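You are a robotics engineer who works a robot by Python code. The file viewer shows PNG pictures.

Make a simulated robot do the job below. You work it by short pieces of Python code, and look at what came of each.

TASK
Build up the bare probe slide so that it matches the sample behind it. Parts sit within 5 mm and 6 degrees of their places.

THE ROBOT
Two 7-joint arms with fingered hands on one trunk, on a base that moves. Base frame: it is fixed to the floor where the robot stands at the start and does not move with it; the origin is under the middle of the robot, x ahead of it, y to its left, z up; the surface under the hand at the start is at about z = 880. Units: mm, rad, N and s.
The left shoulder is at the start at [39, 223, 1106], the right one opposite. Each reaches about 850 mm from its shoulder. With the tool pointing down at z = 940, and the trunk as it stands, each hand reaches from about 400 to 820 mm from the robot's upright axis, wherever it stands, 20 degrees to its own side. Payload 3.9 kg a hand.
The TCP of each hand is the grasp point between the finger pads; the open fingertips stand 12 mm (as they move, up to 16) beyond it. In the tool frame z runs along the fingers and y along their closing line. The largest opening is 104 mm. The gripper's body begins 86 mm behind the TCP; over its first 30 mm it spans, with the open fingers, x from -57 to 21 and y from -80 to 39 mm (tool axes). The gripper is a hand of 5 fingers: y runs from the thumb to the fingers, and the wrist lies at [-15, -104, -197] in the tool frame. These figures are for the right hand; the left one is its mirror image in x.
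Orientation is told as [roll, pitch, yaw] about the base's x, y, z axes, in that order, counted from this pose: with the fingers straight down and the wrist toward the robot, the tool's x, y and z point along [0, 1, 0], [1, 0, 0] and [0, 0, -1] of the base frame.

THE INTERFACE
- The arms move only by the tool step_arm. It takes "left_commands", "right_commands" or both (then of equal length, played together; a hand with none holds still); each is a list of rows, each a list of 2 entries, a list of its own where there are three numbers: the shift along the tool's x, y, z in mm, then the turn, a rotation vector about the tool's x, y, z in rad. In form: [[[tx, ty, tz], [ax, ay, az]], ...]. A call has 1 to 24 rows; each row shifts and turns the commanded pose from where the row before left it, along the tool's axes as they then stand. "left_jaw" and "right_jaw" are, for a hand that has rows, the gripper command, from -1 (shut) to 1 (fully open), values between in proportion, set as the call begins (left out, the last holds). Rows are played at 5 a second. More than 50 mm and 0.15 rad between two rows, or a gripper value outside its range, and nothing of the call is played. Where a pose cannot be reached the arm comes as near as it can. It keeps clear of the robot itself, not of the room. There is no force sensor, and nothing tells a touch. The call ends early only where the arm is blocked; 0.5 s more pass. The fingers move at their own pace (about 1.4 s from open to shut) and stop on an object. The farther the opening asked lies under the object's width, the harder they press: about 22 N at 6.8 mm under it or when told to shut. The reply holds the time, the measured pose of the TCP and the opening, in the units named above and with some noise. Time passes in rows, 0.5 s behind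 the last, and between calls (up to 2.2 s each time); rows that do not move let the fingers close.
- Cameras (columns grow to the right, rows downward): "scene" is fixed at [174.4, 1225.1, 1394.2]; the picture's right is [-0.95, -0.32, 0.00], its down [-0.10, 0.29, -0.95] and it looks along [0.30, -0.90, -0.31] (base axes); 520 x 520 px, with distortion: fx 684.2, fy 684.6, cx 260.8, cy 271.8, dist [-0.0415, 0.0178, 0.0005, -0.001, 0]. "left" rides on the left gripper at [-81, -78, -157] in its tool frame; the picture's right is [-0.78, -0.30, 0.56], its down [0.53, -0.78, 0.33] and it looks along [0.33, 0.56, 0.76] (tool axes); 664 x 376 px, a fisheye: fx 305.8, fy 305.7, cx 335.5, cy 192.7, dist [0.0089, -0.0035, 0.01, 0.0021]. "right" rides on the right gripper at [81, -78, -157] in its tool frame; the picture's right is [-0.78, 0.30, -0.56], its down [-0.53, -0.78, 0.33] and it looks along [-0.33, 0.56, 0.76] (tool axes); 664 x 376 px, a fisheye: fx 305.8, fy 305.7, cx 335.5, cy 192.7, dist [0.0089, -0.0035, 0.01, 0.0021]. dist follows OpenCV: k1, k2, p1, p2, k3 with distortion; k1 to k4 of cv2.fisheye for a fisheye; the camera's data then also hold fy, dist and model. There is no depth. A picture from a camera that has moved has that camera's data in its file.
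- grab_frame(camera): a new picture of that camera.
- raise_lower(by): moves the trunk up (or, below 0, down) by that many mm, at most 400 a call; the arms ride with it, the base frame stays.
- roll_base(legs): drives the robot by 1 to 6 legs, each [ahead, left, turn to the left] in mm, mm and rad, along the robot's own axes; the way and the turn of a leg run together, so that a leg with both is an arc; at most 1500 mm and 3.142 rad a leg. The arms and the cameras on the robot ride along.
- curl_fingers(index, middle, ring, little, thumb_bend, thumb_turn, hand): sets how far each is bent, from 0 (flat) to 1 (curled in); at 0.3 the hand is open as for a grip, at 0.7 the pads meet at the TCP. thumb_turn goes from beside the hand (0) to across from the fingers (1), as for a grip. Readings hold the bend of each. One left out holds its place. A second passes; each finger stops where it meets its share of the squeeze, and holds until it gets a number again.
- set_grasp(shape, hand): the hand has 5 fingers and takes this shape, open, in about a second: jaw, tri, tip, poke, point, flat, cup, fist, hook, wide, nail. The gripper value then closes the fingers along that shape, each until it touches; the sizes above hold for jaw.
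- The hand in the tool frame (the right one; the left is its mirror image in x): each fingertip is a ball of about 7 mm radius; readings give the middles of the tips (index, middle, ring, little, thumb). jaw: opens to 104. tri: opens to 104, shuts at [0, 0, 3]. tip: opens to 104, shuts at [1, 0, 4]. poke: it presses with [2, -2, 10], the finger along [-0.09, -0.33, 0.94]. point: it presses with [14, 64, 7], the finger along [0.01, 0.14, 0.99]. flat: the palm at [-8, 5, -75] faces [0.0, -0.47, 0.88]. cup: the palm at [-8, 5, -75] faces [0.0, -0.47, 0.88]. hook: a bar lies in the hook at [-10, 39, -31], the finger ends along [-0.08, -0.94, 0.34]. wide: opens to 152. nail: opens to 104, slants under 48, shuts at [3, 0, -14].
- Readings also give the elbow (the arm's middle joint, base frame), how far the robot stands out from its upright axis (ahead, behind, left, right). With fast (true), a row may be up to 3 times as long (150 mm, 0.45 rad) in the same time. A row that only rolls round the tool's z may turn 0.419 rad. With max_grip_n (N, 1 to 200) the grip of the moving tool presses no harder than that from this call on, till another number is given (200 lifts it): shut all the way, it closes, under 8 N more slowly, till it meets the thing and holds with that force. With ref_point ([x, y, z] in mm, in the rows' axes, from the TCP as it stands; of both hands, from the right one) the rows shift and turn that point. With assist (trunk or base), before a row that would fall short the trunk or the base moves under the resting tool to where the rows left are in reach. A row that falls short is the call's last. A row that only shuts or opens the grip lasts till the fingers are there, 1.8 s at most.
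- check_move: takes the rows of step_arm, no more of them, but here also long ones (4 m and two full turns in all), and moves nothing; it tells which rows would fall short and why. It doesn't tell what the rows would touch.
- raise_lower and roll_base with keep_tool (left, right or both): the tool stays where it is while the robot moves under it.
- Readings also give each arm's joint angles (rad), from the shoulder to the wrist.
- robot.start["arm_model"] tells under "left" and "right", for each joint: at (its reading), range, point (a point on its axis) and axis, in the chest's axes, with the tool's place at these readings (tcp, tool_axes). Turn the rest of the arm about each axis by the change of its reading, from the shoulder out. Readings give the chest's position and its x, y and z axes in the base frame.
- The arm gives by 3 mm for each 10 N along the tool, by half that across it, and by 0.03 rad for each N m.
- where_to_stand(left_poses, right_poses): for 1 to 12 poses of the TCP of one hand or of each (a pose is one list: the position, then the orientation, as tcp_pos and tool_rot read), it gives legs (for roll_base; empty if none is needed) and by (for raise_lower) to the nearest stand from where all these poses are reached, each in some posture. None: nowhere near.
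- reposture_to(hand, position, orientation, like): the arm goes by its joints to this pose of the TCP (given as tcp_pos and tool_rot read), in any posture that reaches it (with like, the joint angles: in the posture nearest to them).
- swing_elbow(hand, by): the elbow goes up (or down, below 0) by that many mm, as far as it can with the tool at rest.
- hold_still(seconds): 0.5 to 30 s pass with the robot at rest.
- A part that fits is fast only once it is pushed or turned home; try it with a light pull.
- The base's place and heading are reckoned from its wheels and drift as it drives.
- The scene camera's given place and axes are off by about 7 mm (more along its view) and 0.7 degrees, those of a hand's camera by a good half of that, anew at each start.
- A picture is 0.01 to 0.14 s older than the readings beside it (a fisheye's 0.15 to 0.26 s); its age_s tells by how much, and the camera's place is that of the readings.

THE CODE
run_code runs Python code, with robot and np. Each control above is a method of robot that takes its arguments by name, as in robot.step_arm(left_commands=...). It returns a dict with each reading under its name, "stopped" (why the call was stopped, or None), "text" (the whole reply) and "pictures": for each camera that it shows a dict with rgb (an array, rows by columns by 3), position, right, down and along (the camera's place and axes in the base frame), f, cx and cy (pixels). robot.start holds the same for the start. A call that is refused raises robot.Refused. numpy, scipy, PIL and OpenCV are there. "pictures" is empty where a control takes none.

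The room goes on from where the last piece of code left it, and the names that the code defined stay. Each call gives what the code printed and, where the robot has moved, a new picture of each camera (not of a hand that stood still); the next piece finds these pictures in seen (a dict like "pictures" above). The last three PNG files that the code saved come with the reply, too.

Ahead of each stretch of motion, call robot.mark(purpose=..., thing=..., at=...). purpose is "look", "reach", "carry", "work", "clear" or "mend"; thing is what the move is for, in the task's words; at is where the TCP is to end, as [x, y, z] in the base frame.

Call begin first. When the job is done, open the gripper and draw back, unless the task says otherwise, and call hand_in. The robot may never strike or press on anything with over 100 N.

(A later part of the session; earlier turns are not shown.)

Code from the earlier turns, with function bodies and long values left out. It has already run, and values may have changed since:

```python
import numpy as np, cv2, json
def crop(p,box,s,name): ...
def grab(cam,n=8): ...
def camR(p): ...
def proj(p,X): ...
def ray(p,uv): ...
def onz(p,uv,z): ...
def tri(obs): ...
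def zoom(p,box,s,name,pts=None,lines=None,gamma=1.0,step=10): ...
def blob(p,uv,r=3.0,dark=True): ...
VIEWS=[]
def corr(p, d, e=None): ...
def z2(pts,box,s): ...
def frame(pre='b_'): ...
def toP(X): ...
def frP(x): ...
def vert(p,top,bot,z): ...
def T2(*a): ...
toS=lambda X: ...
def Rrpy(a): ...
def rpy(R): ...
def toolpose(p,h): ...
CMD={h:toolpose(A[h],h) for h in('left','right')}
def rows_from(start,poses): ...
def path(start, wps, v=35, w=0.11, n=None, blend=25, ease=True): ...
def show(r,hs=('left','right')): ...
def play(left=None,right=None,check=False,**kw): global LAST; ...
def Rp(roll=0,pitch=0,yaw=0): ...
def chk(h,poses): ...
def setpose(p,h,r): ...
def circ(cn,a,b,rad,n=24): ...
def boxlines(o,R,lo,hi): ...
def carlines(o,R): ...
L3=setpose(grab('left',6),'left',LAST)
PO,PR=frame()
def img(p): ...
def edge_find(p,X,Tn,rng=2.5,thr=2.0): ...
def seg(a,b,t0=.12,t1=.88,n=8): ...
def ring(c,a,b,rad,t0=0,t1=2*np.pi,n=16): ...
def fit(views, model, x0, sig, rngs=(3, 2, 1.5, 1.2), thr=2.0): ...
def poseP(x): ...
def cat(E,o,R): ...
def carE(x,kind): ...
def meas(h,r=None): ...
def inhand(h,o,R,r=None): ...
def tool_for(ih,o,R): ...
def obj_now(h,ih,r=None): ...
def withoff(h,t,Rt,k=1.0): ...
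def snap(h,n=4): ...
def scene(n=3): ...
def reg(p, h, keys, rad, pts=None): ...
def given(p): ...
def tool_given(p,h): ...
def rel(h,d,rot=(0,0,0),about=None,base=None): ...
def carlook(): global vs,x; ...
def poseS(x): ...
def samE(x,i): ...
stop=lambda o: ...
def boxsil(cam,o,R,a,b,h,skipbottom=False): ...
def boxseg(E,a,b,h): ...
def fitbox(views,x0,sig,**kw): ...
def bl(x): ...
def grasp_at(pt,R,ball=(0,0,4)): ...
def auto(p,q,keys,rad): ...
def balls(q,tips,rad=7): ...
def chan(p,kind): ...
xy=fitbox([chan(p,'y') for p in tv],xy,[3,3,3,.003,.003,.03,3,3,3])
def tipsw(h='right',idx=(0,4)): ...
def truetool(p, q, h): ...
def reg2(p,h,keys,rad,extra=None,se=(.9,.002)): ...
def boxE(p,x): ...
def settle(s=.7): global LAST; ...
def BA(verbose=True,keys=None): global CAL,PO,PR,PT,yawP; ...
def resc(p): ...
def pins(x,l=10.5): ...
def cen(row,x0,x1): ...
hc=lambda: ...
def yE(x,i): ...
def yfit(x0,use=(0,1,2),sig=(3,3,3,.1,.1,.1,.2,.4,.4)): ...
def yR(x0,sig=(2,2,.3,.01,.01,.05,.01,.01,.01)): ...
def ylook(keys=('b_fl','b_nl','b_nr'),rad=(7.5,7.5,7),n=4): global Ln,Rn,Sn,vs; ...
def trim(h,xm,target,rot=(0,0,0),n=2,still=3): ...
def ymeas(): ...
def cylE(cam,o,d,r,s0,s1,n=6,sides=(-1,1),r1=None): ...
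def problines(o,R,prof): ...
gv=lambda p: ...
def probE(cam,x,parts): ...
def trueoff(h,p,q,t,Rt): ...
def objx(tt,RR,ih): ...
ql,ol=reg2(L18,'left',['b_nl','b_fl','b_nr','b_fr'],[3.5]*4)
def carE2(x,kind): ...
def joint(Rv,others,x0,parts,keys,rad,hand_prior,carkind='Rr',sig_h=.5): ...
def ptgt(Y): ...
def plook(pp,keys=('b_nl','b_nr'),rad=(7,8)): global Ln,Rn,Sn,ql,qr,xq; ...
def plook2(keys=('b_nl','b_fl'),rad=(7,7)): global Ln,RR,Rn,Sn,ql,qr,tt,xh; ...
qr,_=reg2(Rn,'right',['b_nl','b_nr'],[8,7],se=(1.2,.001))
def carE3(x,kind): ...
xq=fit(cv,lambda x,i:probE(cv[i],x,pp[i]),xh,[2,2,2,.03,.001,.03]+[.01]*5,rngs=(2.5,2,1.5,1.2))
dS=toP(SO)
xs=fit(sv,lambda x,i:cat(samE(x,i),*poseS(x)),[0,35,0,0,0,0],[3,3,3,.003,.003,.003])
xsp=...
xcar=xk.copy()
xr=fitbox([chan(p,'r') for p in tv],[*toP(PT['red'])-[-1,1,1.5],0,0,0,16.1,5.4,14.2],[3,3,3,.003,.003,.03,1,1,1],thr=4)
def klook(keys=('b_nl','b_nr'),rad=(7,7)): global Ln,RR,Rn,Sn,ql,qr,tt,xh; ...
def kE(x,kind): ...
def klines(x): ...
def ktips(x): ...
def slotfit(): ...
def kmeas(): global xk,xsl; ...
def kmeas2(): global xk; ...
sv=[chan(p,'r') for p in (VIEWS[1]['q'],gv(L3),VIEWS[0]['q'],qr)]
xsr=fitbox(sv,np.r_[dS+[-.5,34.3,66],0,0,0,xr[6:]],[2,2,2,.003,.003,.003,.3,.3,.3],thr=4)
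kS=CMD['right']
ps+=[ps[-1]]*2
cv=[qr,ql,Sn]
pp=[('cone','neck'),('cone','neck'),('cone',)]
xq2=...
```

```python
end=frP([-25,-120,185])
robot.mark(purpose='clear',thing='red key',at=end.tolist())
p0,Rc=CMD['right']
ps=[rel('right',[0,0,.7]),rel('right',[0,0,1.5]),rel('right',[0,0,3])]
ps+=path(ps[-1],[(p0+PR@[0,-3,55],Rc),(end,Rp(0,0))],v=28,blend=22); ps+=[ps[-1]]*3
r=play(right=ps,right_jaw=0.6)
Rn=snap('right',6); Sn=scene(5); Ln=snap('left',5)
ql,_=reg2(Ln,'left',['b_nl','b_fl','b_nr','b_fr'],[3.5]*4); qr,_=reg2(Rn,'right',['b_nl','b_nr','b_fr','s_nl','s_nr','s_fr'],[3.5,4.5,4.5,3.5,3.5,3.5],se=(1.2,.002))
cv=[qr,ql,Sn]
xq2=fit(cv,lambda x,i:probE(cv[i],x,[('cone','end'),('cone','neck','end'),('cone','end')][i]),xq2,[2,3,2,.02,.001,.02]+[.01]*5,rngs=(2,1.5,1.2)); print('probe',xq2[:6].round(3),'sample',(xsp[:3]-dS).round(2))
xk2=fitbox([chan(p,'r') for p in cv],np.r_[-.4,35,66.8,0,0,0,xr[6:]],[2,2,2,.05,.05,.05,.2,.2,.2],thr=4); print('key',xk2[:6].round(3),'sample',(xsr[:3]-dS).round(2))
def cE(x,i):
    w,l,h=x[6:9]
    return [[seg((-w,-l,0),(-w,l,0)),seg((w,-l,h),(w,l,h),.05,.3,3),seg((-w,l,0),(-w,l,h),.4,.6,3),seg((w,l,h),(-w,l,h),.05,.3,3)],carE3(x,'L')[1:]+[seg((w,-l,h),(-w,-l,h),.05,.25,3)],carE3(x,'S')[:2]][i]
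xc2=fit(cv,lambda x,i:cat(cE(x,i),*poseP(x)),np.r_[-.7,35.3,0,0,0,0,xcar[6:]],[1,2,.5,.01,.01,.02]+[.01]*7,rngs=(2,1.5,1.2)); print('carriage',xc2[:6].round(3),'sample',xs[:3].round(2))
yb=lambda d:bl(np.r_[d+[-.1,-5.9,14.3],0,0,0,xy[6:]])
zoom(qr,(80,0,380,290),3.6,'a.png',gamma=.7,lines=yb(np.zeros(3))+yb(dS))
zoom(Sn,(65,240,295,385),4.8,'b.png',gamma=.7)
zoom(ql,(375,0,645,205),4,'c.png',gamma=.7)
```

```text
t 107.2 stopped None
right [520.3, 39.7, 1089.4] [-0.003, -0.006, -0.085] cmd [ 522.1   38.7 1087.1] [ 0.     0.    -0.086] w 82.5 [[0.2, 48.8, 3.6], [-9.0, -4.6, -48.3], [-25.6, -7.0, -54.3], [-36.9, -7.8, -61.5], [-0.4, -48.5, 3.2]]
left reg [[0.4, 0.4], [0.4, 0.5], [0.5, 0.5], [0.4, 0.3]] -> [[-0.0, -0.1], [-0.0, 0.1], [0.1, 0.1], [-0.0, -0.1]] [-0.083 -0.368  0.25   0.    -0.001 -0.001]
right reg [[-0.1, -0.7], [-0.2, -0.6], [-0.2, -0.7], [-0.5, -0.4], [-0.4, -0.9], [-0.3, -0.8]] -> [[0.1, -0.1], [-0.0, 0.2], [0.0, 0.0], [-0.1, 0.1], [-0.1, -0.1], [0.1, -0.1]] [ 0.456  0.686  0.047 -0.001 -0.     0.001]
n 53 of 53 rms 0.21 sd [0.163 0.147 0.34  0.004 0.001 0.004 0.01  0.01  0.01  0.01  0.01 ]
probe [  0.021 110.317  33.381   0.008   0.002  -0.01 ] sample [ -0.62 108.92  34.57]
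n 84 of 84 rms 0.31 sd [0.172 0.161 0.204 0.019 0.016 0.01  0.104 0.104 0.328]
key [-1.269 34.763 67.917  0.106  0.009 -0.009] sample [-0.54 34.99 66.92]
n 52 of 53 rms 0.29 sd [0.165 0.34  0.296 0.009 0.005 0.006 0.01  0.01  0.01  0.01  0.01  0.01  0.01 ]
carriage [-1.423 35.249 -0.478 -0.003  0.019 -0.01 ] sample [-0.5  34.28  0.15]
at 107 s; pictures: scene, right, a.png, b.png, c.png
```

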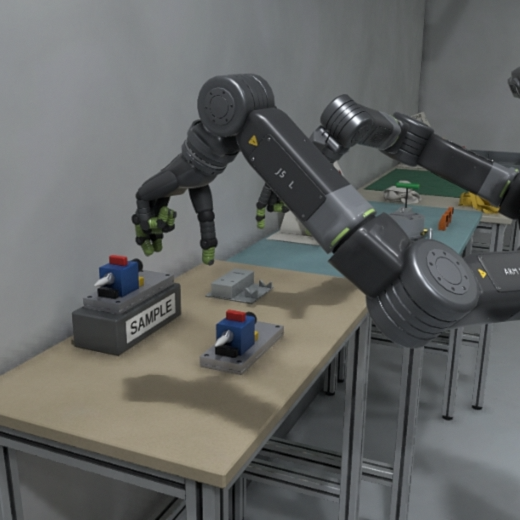

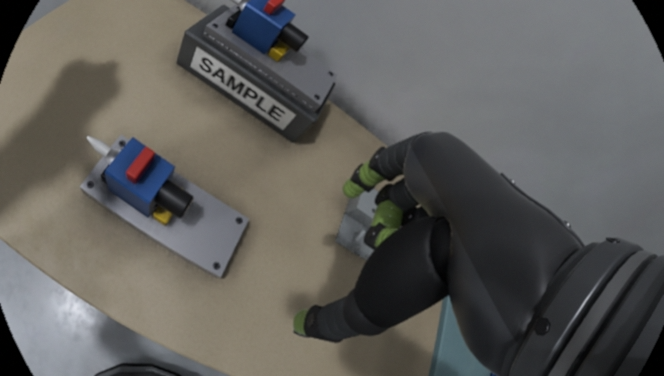

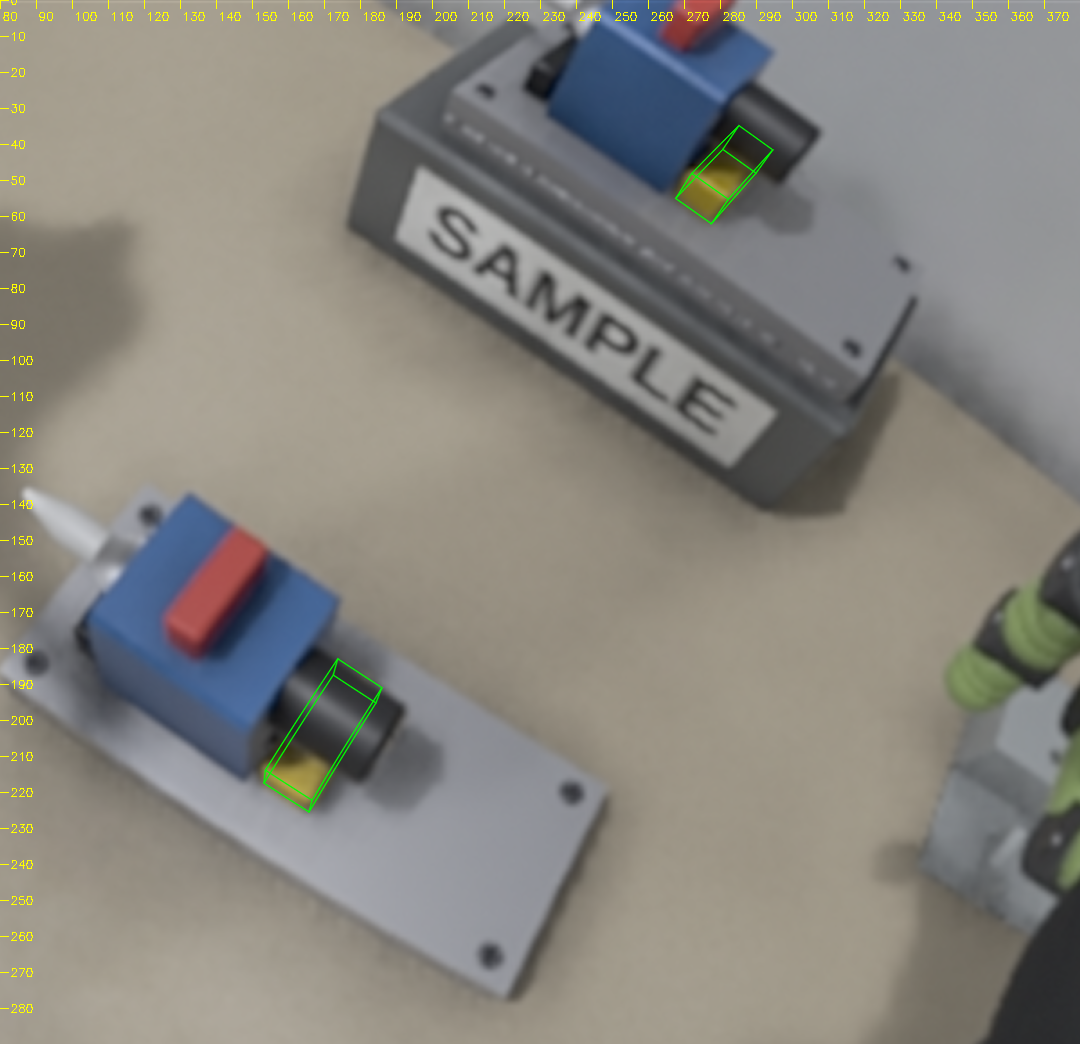

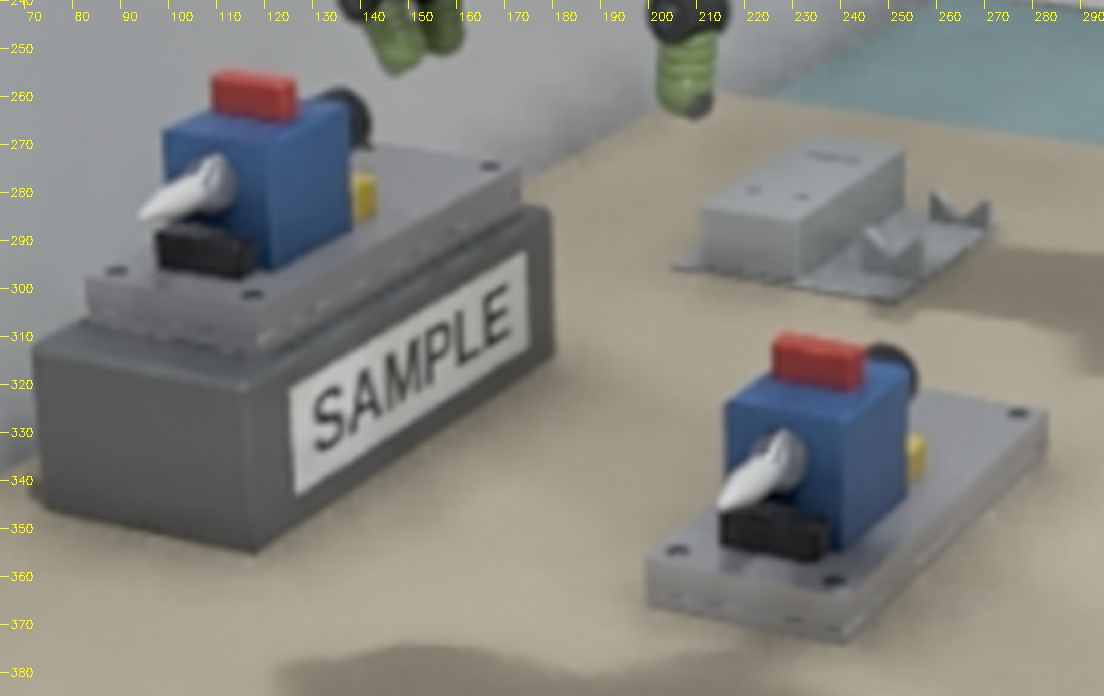

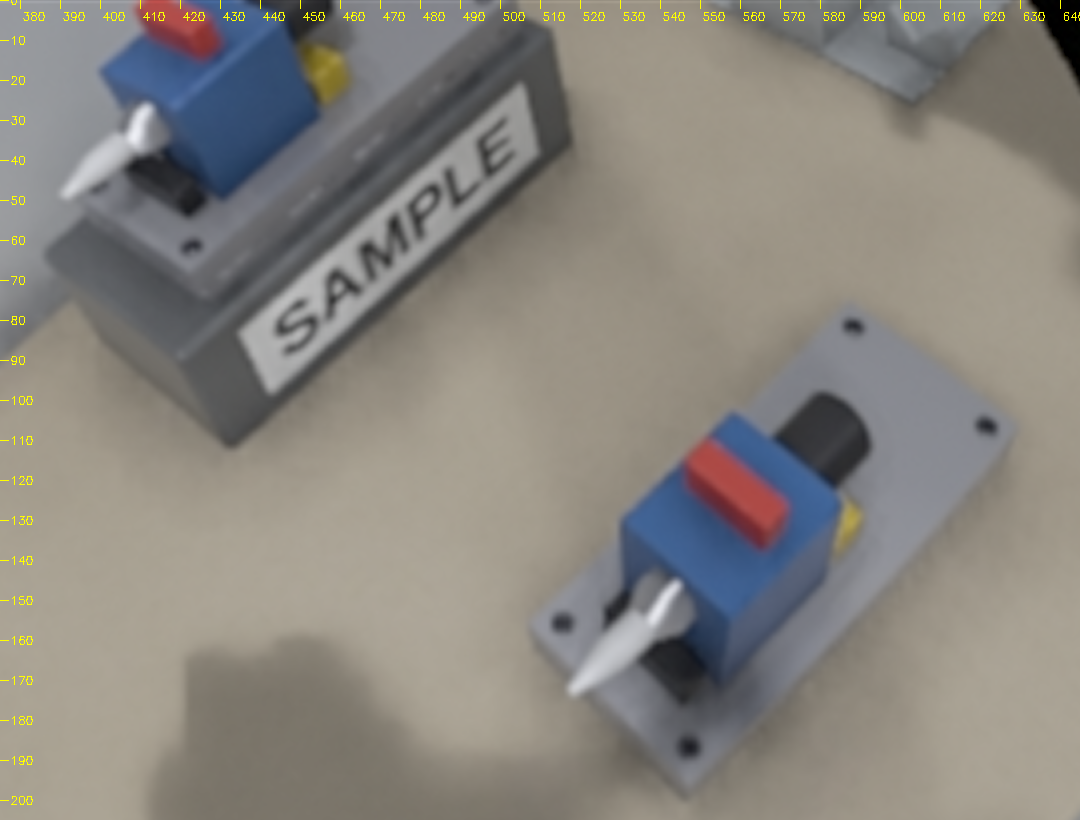

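```python
V=[chan(p,'r') for p in cv]
xk3=fitbox(V,np.r_[-.4,35,66.8,0,0,0,xr[6:]],[2,2,2,.2,.2,.2,1,1,1],thr=4); print('key, size free',xk3.round(3))
xk4=fitbox(V,np.r_[-.4,35,66.8,0,0,0,xr[6:]],[2,2,2,.0005,.0005,.05,1,1,1],thr=4); print('key, held upright',xk4.round(3))
sv=[chan(p,'r') for p in (VIEWS[1]['q'],gv(L3),Sn)]
xs3=fitbox(sv,np.r_[dS+[-.5,34.5,66.8],0,0,0,xr[6:]],[2,2,2,.2,.2,.2,1,1,1],thr=4); print('sample, size free',(xs3[:3]-dS).round(2),xs3[3:].round(3))
xs4=fitbox(sv,np.r_[dS+[-.5,34.5,66.8],0,0,0,xr[6:]],[2,2,2,.05,.05,.05,.2,.2,.2],thr=4); print('sample, size fixed',(xs4[:3]-dS).round(2),xs4[3:].round(3))
zoom(qr,(115,135,170,195),16,'a.png',gamma=.7,lines=bl(xk4))
zoom(Sn,(218,302,254,330),25,'b.png',gamma=.7,lines=bl(xk4))
zoom(ql,(538,102,580,145),22,'c.png',gamma=.7,lines=bl(xk4))
```

```text
n 84 of 84 rms 0.3 sd [0.176 0.162 0.229 0.018 0.017 0.011 0.102 0.114 0.328]
key, size free [-1.199 34.755 68.109  0.102  0.018 -0.014 16.12   4.949 15.388]
n 78 of 84 rms 0.35 sd [0.099 0.092 0.212 0.001 0.001 0.009 0.1   0.107 0.296]
key, held upright [-1.143 34.989 67.457  0.     0.    -0.009 16.085  5.281 15.178]
n 84 of 84 rms 0.38 sd [0.22  0.226 0.14  0.028 0.013 0.012 0.217 0.154 0.252]
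sample, size free [-0.56 34.73 66.93] [ 0.032  0.003  0.003 16.058  5.281 14.963]
n 84 of 84 rms 0.39 sd [0.207 0.199 0.131 0.024 0.011 0.011 0.18  0.131 0.226]
sample, size fixed [-0.65 34.79 66.84] [ 0.024 -0.011 -0.002 15.893  5.296 14.703]
at 107 s; pictures: a.png, b.png, c.png
```

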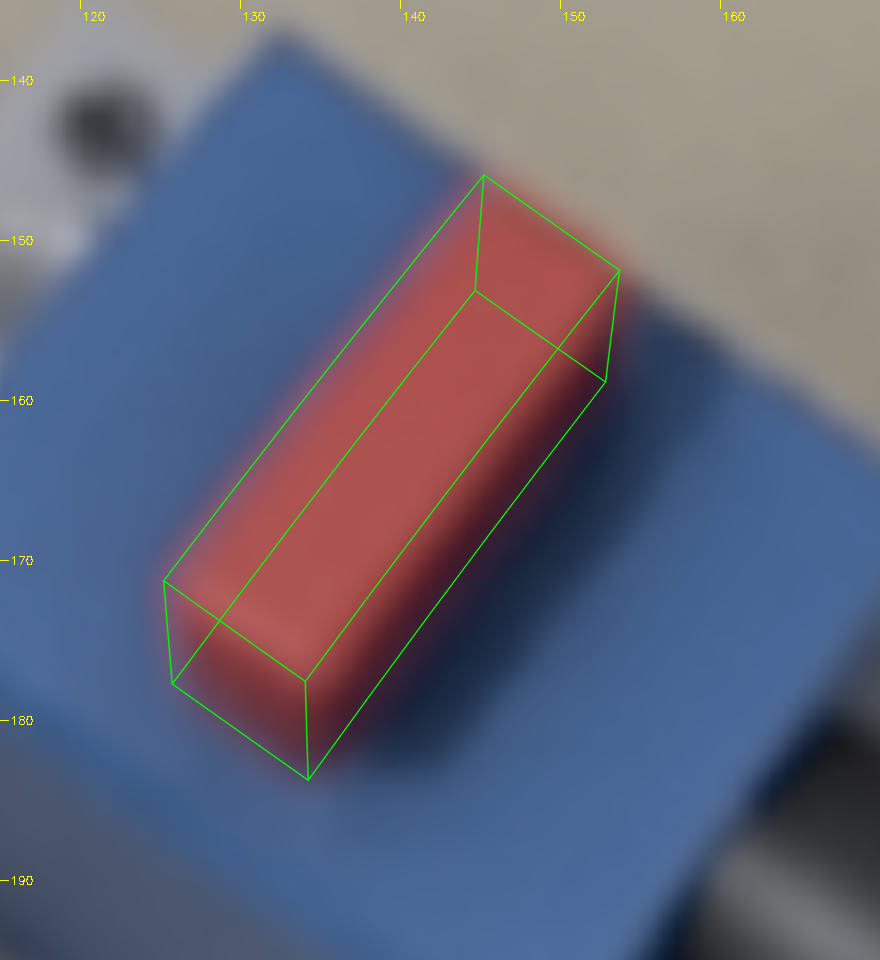

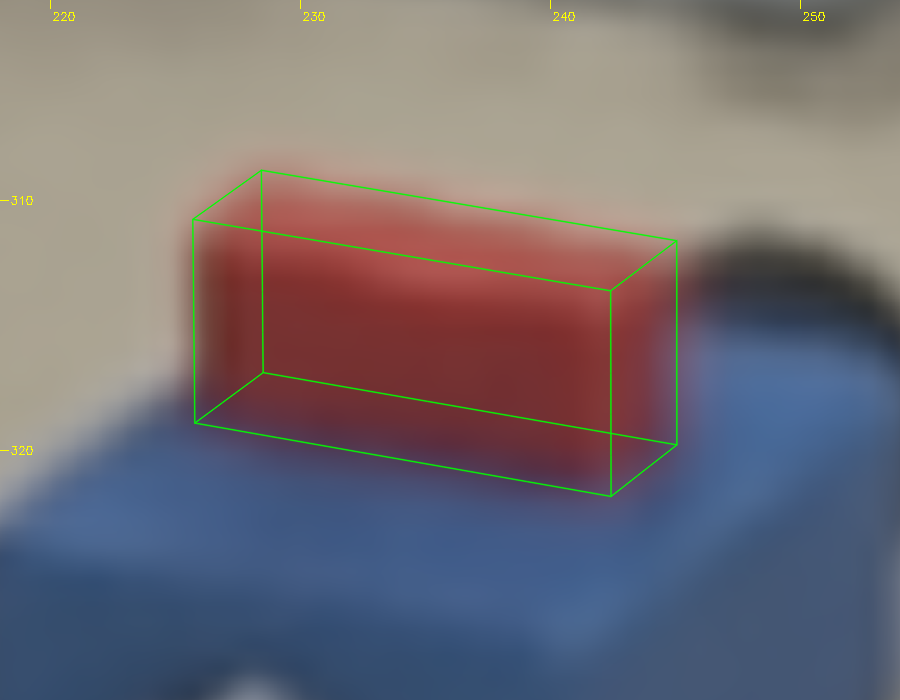

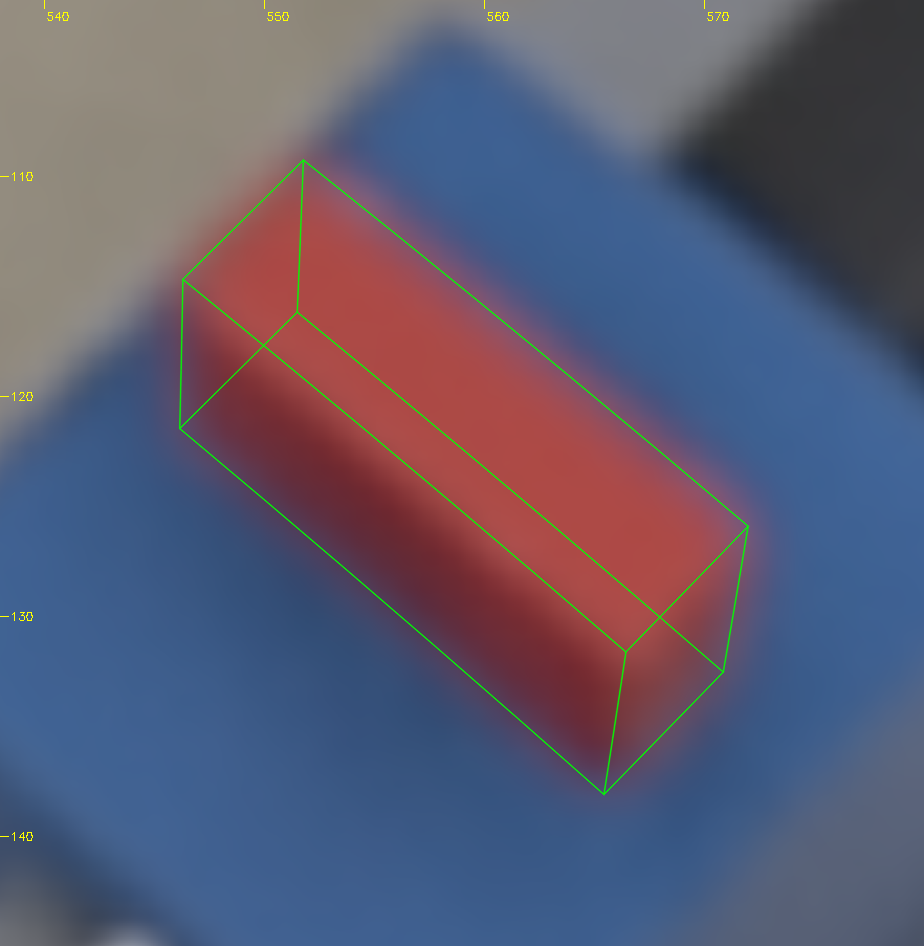

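Request:
hand_in()

```text
Handed in.
```

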